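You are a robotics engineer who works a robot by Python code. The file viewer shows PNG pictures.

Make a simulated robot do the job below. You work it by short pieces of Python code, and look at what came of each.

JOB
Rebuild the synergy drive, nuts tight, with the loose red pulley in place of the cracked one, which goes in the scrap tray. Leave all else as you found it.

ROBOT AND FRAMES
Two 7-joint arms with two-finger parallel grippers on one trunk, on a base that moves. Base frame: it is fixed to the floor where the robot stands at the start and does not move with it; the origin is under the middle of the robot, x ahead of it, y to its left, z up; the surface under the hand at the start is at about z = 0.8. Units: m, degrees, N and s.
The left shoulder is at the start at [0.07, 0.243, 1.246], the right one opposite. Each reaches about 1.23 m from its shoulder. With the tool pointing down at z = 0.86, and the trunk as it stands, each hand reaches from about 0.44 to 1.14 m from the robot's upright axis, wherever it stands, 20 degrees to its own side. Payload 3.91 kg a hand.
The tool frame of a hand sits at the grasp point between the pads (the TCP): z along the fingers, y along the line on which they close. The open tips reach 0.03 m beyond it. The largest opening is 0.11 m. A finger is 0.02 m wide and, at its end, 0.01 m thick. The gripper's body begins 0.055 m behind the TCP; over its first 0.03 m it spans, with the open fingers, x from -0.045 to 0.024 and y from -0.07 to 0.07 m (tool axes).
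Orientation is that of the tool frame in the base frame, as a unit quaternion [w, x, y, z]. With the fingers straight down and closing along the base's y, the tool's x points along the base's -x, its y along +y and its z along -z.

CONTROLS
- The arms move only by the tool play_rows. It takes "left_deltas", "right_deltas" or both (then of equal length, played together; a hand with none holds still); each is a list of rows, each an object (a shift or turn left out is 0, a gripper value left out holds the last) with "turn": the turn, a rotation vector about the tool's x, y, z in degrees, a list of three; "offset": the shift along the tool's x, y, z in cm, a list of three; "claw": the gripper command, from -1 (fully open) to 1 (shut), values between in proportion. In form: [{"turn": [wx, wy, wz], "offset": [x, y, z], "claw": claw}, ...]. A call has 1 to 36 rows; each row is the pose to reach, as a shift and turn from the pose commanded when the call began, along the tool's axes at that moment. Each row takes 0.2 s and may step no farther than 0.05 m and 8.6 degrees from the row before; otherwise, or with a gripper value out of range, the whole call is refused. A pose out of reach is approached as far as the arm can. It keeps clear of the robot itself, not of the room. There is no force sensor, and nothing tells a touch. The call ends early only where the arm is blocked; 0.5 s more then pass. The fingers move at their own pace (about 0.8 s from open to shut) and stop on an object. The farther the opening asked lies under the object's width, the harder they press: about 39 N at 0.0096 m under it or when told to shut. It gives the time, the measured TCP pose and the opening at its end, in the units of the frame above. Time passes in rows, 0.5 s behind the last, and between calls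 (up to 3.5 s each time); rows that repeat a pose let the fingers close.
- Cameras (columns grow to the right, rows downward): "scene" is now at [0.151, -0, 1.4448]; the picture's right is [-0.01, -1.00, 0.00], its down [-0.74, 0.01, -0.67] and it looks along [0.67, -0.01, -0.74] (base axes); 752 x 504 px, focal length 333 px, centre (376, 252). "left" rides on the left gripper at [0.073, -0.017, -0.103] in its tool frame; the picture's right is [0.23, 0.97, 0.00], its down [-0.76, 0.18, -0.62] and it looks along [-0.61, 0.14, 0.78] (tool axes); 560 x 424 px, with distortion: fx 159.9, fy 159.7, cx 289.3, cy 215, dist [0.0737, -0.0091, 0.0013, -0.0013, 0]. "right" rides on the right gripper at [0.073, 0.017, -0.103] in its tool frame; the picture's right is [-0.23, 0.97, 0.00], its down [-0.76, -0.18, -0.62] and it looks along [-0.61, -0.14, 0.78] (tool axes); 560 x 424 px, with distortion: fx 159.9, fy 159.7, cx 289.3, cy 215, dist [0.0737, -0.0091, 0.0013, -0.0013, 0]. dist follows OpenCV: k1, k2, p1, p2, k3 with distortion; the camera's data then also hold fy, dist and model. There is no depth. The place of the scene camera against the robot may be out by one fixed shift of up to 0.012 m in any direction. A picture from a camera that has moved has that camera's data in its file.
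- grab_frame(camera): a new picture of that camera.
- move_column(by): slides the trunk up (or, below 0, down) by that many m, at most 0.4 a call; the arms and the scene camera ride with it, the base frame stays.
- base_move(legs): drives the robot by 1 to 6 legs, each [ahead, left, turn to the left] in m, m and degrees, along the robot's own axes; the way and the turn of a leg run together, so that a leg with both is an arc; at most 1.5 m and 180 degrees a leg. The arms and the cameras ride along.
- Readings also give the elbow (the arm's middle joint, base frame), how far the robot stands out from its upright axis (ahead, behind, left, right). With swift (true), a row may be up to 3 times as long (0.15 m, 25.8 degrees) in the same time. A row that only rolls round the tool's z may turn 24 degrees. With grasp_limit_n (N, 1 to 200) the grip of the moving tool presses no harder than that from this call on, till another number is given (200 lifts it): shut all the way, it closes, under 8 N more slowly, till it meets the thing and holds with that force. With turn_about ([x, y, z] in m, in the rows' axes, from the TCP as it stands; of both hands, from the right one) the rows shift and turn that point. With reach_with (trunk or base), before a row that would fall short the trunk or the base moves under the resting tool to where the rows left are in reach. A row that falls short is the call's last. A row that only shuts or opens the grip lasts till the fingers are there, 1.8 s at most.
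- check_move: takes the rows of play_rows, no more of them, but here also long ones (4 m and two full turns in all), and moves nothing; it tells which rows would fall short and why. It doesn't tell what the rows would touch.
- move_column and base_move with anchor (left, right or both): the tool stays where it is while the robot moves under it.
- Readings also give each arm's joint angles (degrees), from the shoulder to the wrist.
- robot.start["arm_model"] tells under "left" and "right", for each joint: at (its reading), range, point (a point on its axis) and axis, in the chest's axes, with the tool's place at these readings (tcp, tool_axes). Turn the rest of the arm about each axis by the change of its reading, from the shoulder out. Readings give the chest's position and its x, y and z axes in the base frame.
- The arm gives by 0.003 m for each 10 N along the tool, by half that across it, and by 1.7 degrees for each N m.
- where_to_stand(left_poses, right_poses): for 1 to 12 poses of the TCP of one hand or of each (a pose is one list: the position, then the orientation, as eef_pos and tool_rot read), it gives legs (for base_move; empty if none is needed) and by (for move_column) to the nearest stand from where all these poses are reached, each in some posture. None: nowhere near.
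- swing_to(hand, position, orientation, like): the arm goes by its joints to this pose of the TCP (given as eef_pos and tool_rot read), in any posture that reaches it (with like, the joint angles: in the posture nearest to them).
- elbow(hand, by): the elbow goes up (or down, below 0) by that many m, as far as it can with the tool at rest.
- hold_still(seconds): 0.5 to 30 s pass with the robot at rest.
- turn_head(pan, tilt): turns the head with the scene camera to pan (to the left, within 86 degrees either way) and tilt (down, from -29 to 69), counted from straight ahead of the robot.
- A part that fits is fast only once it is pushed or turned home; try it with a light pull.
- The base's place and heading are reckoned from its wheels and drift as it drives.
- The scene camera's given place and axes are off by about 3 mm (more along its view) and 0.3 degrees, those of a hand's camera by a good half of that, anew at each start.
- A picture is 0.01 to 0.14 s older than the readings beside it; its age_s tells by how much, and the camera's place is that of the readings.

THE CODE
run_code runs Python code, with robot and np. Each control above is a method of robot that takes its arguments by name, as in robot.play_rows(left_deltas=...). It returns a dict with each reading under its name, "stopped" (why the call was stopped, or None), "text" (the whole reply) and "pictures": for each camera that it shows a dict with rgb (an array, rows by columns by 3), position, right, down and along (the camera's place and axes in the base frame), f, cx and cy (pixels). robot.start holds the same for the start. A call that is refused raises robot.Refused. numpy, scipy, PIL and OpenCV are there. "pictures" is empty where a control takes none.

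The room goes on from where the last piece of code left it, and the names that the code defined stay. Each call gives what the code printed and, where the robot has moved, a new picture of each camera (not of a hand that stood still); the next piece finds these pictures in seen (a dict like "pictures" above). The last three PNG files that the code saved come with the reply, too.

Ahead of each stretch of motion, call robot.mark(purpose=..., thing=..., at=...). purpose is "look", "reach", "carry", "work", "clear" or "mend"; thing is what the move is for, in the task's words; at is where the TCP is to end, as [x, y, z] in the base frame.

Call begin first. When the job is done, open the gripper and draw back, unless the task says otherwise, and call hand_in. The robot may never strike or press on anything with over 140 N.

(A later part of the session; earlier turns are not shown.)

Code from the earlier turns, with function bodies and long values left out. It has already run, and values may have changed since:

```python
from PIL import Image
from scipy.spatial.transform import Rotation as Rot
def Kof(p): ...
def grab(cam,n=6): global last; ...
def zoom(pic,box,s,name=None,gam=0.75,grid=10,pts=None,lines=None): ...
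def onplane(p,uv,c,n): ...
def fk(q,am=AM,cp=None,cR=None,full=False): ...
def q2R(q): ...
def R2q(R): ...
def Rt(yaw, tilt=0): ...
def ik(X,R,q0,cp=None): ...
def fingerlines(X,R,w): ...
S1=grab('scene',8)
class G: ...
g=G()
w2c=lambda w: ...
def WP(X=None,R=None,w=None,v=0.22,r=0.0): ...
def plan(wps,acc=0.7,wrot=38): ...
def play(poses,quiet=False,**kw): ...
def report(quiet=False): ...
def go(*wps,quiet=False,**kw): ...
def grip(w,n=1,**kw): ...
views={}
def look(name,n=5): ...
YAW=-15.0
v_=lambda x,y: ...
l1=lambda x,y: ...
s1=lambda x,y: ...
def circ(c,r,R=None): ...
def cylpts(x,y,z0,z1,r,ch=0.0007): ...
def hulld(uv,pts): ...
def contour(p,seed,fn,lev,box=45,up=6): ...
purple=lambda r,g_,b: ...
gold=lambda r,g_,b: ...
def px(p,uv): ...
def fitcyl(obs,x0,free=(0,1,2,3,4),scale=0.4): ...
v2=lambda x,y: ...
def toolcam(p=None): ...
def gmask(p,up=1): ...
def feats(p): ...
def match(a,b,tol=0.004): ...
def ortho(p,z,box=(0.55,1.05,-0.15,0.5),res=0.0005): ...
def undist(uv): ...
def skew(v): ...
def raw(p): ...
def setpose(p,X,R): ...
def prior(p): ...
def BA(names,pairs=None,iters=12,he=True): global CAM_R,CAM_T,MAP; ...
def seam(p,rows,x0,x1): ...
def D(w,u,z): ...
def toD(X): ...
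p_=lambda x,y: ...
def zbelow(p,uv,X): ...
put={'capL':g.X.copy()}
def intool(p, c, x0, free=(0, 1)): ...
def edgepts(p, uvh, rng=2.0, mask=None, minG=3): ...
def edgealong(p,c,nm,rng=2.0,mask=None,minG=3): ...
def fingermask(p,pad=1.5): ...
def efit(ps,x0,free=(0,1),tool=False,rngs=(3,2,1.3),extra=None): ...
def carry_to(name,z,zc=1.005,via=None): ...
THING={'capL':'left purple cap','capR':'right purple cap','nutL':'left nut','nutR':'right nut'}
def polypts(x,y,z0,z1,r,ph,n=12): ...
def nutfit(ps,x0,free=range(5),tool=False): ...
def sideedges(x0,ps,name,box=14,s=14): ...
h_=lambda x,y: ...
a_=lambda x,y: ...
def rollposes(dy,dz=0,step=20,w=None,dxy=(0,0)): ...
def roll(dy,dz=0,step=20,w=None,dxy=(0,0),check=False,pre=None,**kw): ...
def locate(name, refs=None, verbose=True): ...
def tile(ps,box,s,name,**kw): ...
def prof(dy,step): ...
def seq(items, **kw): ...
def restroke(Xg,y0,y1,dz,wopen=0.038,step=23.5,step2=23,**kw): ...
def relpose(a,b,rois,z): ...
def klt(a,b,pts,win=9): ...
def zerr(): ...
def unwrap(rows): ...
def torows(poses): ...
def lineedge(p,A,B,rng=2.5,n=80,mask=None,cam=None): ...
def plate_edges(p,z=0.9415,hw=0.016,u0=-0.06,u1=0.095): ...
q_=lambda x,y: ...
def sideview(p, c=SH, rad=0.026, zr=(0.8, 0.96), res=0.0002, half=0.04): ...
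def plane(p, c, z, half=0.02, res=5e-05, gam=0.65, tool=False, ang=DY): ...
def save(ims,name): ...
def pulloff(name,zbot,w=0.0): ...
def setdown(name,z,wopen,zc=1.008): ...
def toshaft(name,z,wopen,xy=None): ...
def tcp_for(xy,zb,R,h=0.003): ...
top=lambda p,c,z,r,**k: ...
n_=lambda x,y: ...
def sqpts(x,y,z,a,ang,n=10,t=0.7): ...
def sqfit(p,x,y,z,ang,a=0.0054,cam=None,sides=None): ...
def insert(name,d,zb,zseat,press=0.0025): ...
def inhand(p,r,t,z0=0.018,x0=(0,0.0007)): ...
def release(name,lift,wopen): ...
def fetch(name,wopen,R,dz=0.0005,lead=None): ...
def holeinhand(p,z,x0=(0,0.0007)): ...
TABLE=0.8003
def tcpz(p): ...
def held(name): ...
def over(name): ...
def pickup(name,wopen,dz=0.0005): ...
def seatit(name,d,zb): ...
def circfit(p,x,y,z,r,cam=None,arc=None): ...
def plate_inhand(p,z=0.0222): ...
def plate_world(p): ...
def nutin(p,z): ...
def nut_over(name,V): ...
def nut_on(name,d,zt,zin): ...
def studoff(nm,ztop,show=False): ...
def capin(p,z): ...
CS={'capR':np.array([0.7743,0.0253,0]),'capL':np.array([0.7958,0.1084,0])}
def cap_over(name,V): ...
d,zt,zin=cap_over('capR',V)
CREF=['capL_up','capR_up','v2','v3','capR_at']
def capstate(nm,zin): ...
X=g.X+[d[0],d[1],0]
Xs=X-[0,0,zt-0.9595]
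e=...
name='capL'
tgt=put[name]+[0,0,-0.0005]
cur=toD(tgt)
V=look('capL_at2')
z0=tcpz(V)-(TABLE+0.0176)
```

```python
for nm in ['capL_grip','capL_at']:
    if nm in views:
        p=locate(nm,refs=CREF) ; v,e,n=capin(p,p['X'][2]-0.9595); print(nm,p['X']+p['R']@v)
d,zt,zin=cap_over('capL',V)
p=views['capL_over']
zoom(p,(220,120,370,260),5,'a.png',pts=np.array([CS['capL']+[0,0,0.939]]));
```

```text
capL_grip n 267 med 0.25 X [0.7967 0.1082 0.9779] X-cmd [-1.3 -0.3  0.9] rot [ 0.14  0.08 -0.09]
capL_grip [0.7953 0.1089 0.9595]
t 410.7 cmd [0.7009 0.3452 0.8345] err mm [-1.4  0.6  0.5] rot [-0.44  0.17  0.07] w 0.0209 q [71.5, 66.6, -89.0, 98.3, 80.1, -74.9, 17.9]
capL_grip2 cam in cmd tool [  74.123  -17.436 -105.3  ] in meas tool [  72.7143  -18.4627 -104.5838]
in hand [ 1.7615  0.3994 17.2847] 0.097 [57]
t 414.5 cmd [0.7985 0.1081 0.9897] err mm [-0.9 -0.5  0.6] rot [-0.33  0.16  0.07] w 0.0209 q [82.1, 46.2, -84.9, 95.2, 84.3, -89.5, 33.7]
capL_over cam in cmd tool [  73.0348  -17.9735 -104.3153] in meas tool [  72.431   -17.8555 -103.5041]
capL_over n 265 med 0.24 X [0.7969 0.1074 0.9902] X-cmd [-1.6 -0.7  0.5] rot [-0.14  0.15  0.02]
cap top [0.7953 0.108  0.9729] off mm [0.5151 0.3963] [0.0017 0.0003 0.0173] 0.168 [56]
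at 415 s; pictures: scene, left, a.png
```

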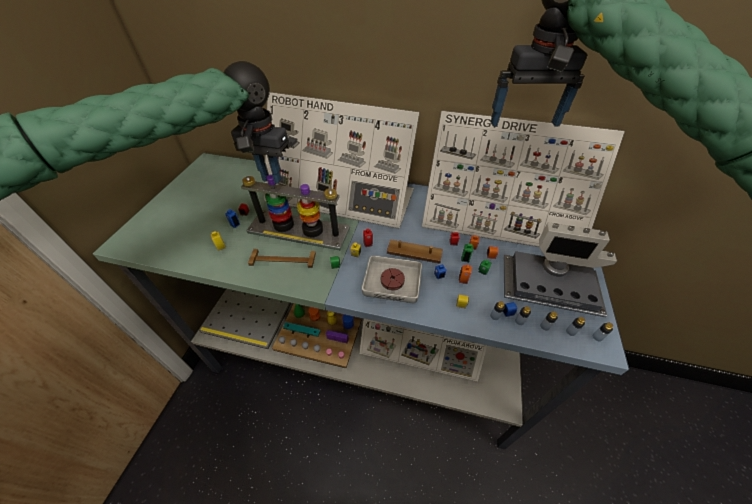

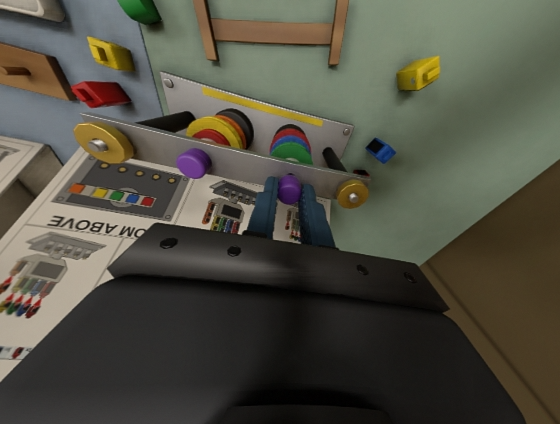

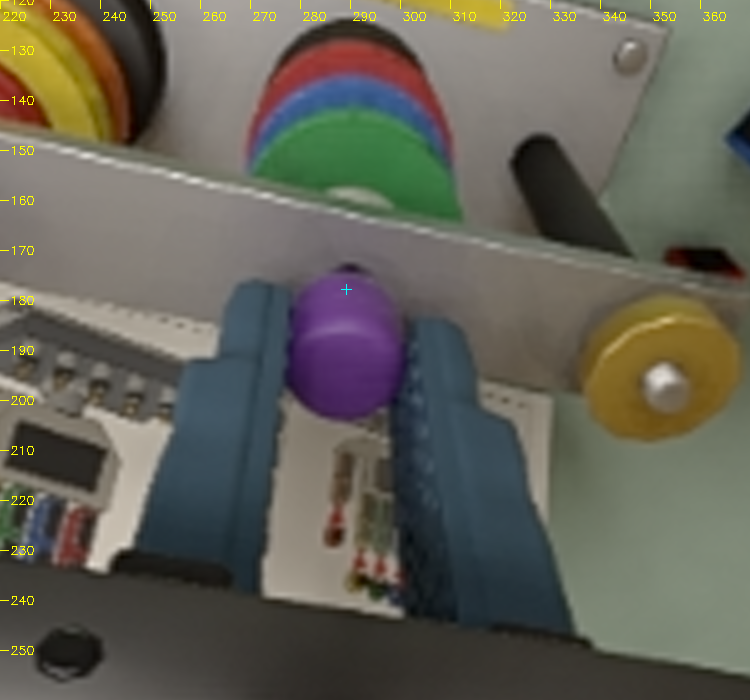

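```python
X=g.X+[0.0,0.0007,0]; Xs=X-[0,0,zt-0.9603]; print('neutral seat cmd',Xs)
go(WP(X-[0,0,zt-0.9645],v=0.02))
e=zerr(); print('z err',e); assert e<0.004
robot.mark(purpose='work',thing=THING['capL'],at=list(Xs))
go(WP(Xs-[0,0,0.007],v=0.02))
p=capstate('capL_press',zin); v,e,n=capin(p,p['X'][2]-0.9595); print('same-height check',p['X']+p['R']@v)
assert abs(p['X'][2]-zin-0.9603)<0.0012
go(WP(g.X*[1,1,0]+[0,0,p['X'][2]+0.001],v=0.025))
p=capstate('capL_pull',zin); v,e,n=capin(p,p['X'][2]-0.9595); print('same-height check',p['X']+p['R']@v)
tile(['capL_pull','capL_grip'],(240,140,340,250),6,'a.png')
```

```text
neutral seat cmd [0.7985 0.1088 0.9771]
t 415.4 cmd [0.7985 0.1088 0.9813] err mm [-2.1 -0.3 -0.8] rot [-0.33  0.16  0.07] w 0.0209 q [81.6, 46.3, -85.0, 95.1, 83.9, -89.0, 33.6]
z err -0.00039728014014339674
t 416.3 cmd [0.7985 0.1088 0.9701] err mm [-1.3 -0.3  7.5] rot [-0.33  0.16  0.07] w 0.0209 q [81.1, 46.1, -85.0, 94.7, 83.6, -88.7, 33.3]
capL_press cam in cmd tool [  74.0216  -16.9956 -112.4277] in meas tool [  72.98   -16.974 -104.709]
capL_press n 260 med 0.25 X [0.7968 0.1082 0.9779] X-cmd [-1.7 -0.6  7.8] rot [-0.08  0.02  0.03]
  cap top [0.7952 0.1089 0.9606] in hand [ 1.7127  0.2829 17.2847] free fit [ 1.7444  0.2885 17.2358] zerr 7.8
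same-height check [0.7957 0.1088 0.9595]
t 417.0 cmd [0.7985 0.1088 0.9789] err mm [-1.2 -0.2 -1.3] rot [-0.31  0.27 -0.06] w 0.0209 q [81.1, 46.2, -84.8, 95.0, 83.8, -88.8, 33.4]
capL_pull cam in cmd tool [  73.8871  -16.3384 -102.9348] in meas tool [  73.0848  -16.6258 -103.8626]
capL_pull n 250 med 0.21 X [0.7968 0.1084 0.9775] X-cmd [-1.7 -0.3 -1.4] rot [-0.36  0.33  0.01]
  cap top [0.7951 0.1091 0.9602] in hand [ 1.7767  0.3547 17.2847] free fit [ 1.662   0.3821 17.5078] zerr -1.1
same-height check [0.7955 0.1091 0.9595]
at 417 s; pictures: scene, left, a.png
```

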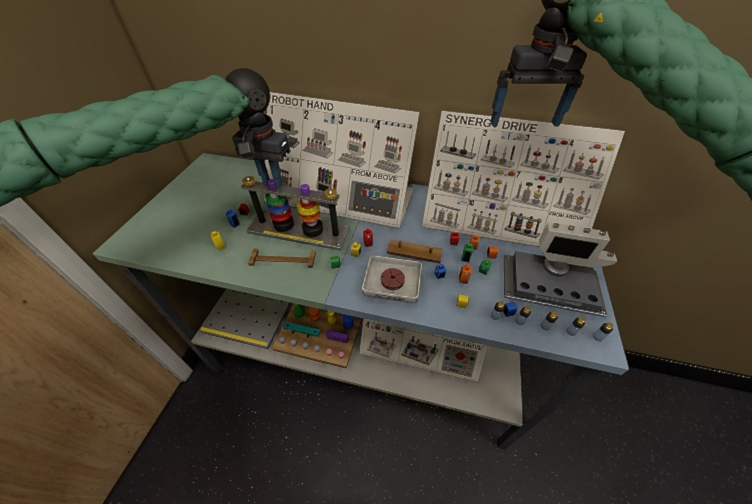

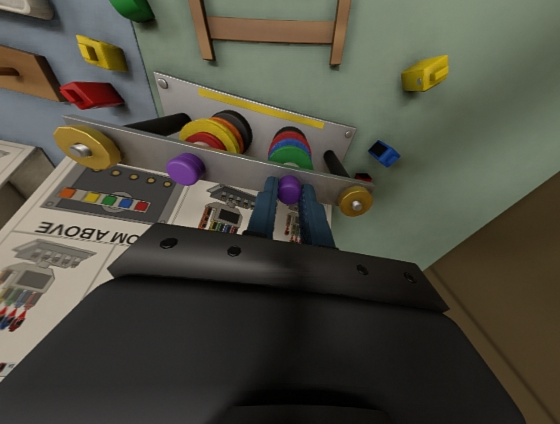

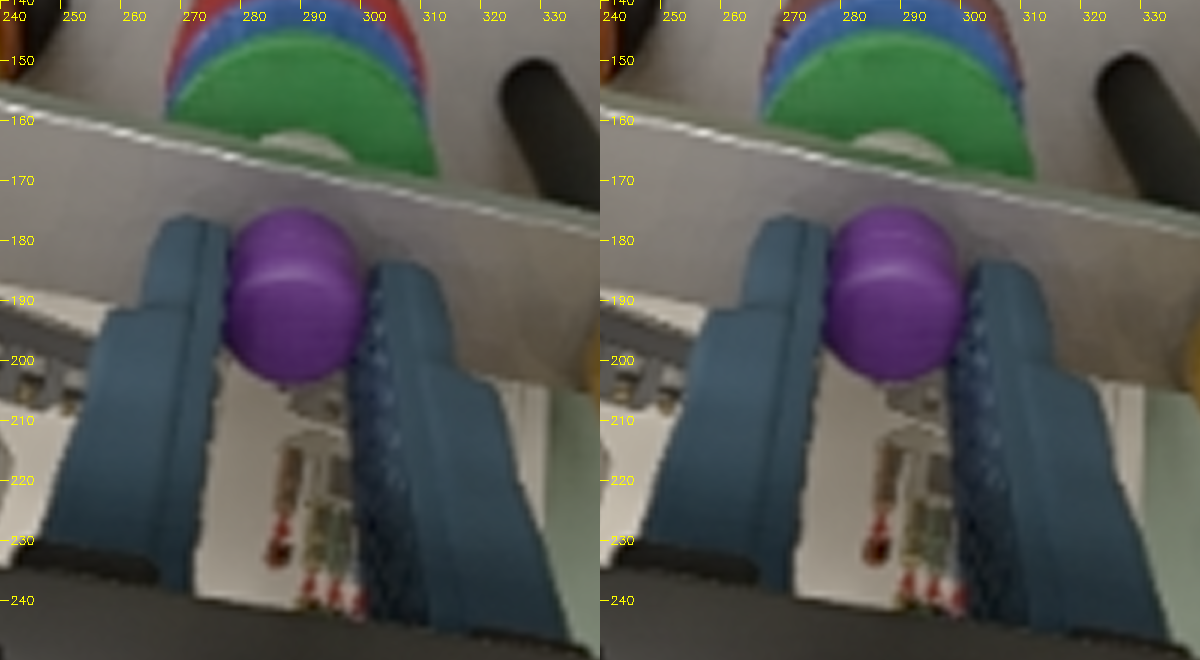

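```python
for nm in list(views)[:8]:
    p=views[nm]; print(nm,p.get('Xc'),None if 'Rc' not in p else Rot.from_matrix(Rt(YAW).T@p['Rc']).as_rotvec(degrees=True).round(1))
print(robot.start['left_eef_pos'])
tile([k for k in ['v1','v2','v3'] if k in views],(0,0,560,424),1,'a.png',grid=0)
```

```text
v1 [0.735 0.118 1.06 ] [0. 0. 0.]
v2 [0.8   0.107 1.003] [0. 0. 0.]
v3 [0.798  0.1085 0.977 ] [0. 0. 0.]
capL_grip [0.798  0.1085 0.977 ] [0. 0. 0.]
capL_up [0.798  0.1085 1.005 ] [0. 0. 0.]
L1 [0.5987 0.1845 1.1334] [  0.   0. -15.]
p1 [0.7009 0.3452 0.855 ] [0. 0. 0.]
p1_down [0.7009 0.3452 0.835 ] [0. 0. 0.]
[0.6382, 0.3348, 1.1329]
at 417 s; pictures: a.png
```

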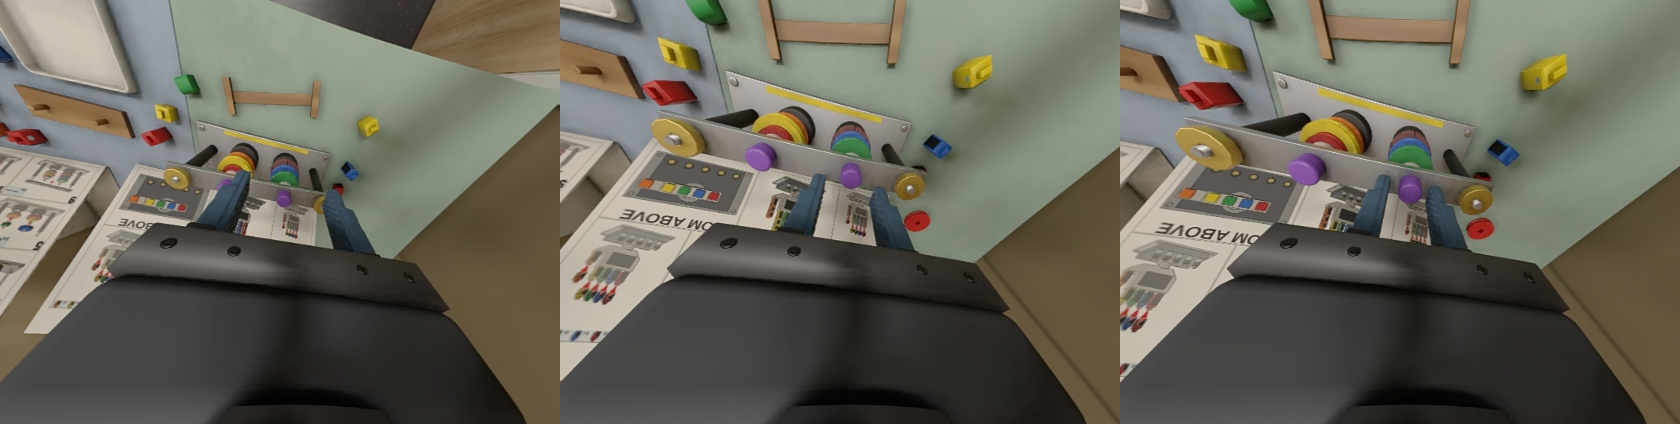

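```python
end=np.array([0.68,0.125,1.11])
robot.mark(purpose='clear',thing=THING['capL'],at=list(end))
grip(0.04)
go(WP(g.X*[1,1,0]+[0,0,1.025],v=0.16,r=0.02),WP(end,w=0.11))
E=look('end'); S=grab('scene',5)
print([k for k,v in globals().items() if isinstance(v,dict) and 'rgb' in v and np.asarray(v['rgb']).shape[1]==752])
zoom(S,(160,150,460,320),4,'a.png',grid=0)
zoom(E,(120,60,420,260),4,'b.png',grid=0);
```

```text
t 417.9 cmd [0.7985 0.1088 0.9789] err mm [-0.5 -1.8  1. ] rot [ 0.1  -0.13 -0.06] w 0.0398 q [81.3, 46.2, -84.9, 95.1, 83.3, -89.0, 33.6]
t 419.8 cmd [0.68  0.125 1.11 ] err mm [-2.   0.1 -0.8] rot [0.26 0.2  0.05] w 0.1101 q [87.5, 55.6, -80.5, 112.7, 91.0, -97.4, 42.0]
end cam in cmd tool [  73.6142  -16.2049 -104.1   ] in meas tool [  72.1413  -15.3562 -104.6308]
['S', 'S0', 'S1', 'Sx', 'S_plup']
at 420 s; pictures: scene, left, a.png, b.png
```

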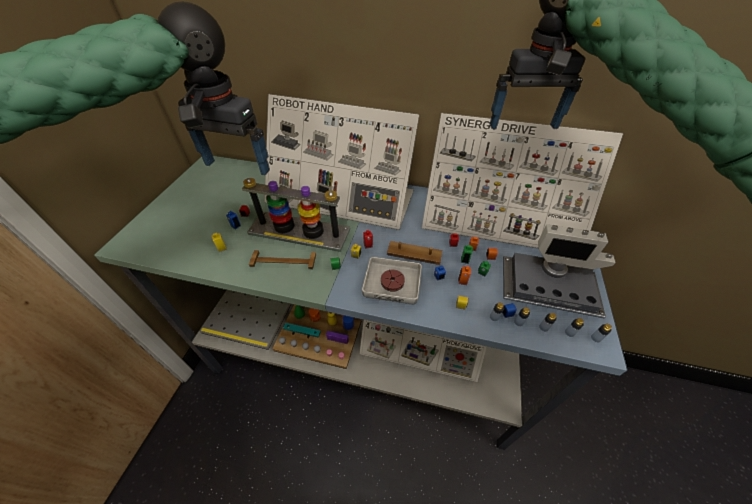

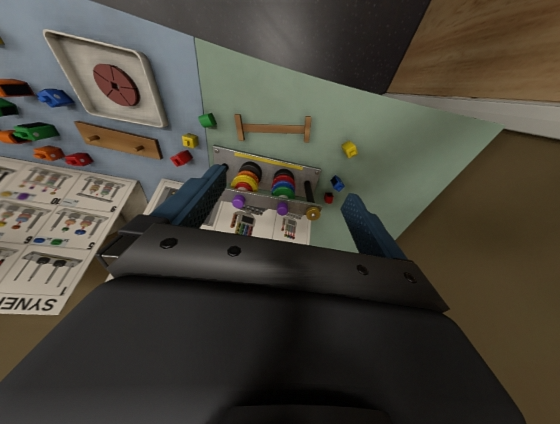

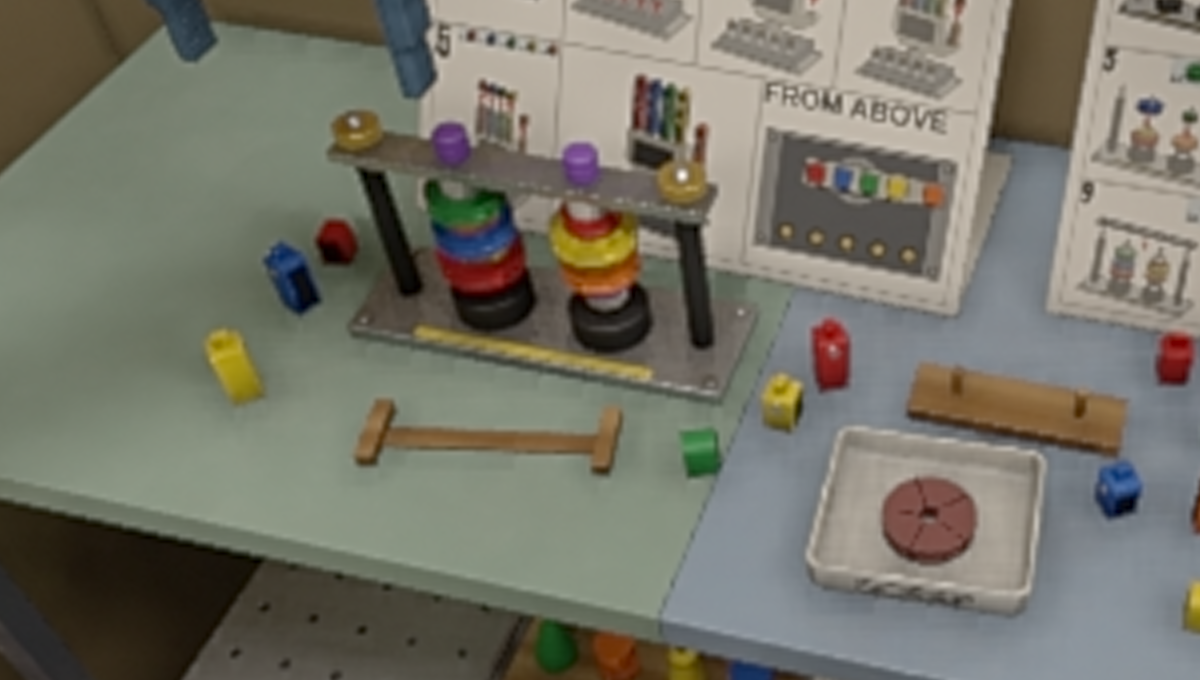

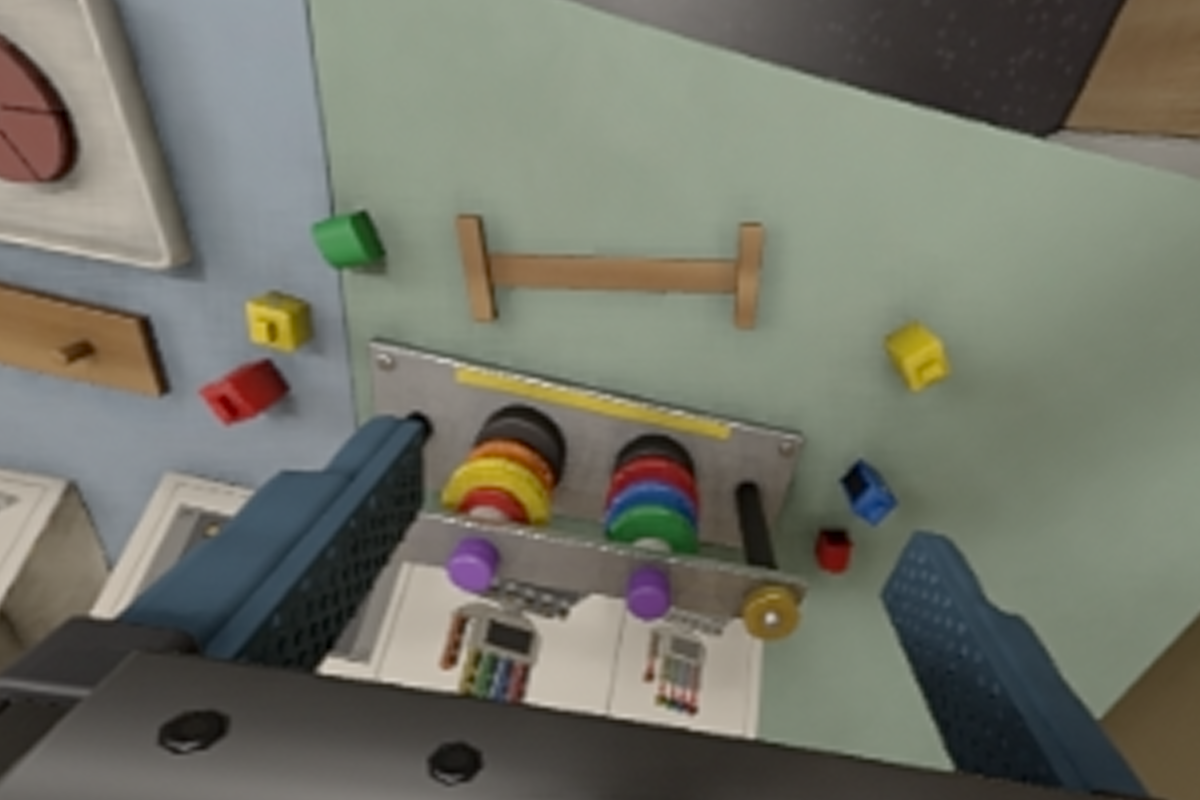

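```python
print(S1['position'],S['position'])
Image.fromarray(np.vstack([zoom(p,(90,90,640,390),2.4,grid=0) for p in (S1,S)])).save('a.png')
Image.fromarray(np.hstack([zoom(p,(230,165,360,260),5.5,grid=0) for p in (S1,S)])).save('b.png')
```

```text
[ 0.1112 -0.1513  1.4449] [ 0.1126 -0.15    1.4499]
at 420 s; pictures: a.png, b.png
```

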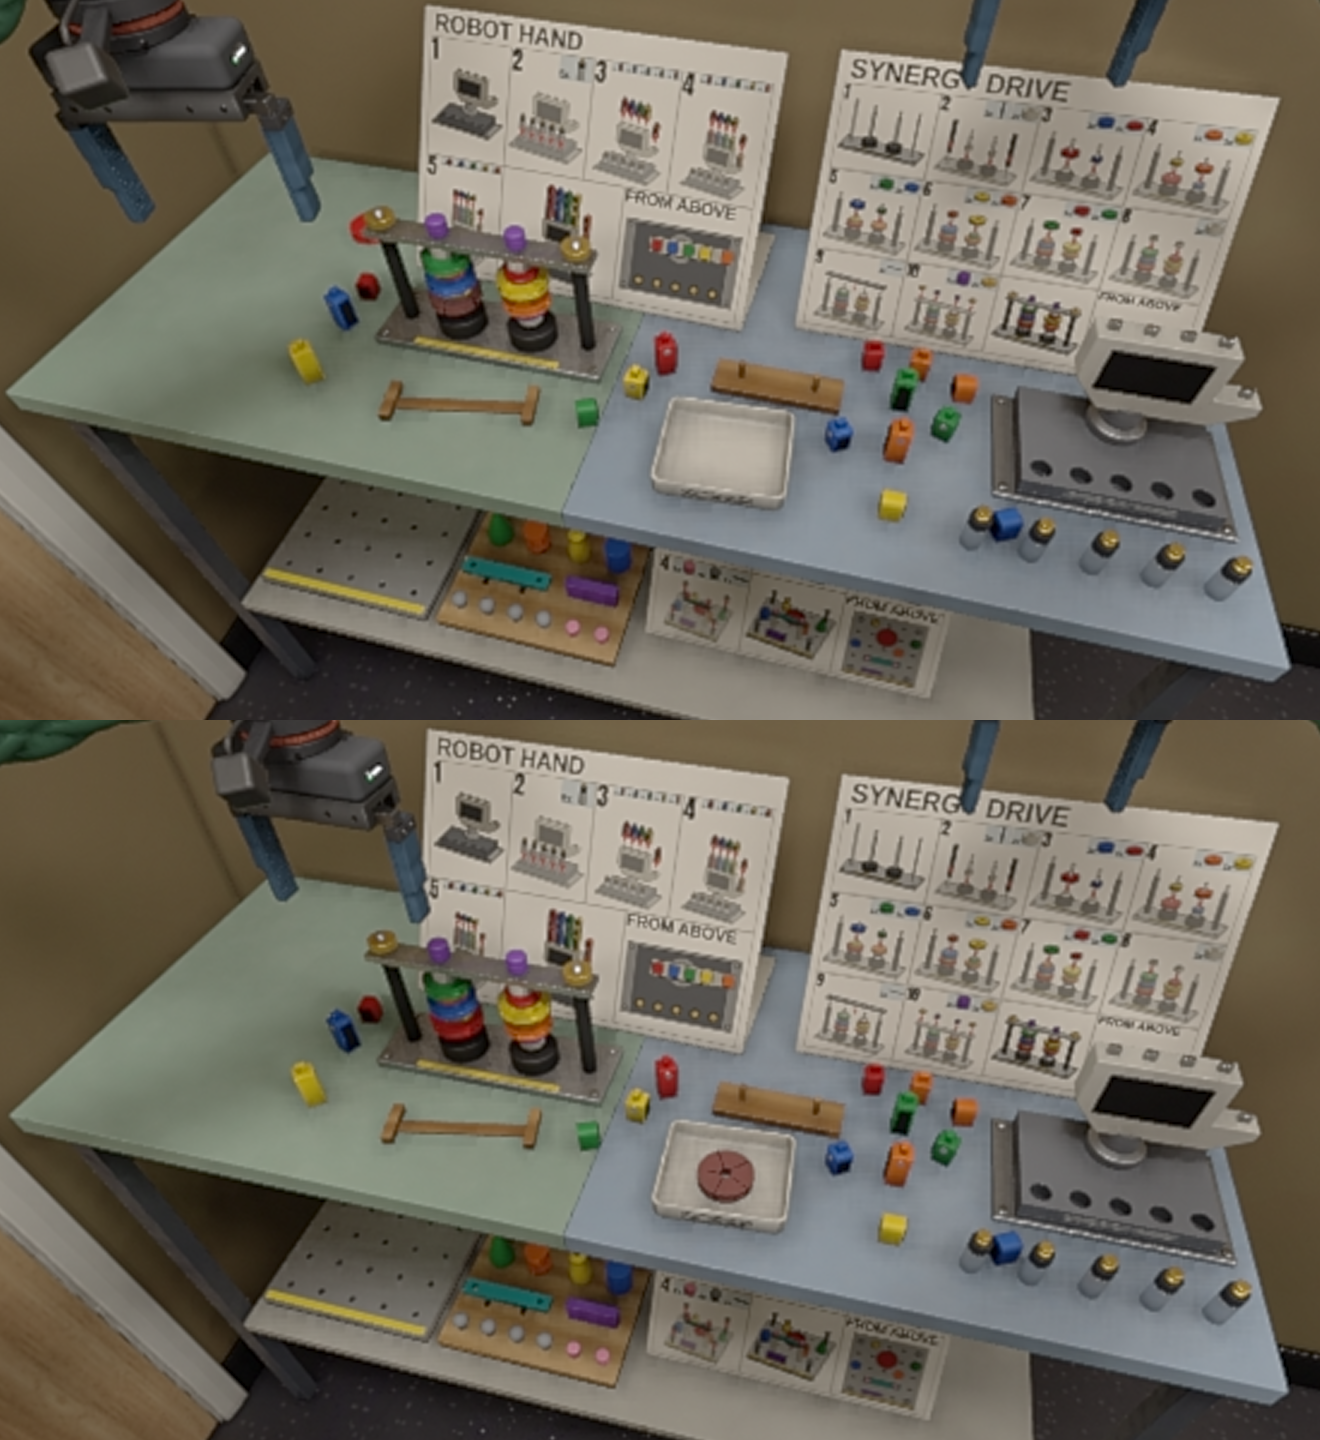

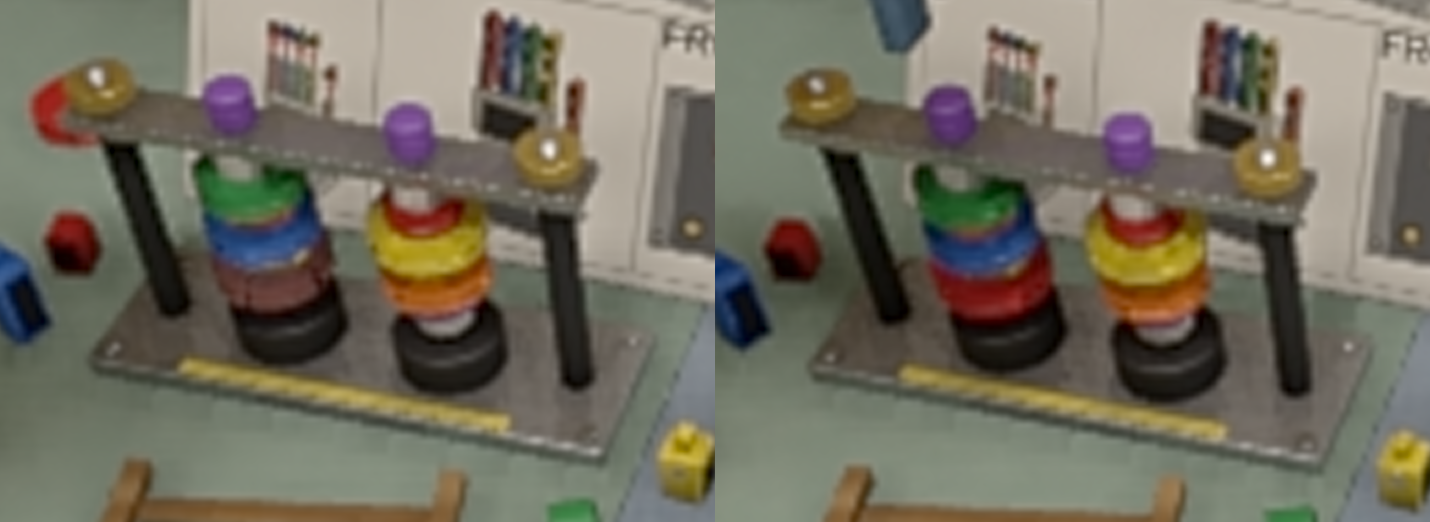

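Request:
hand_in()

```text
Handed in.
```

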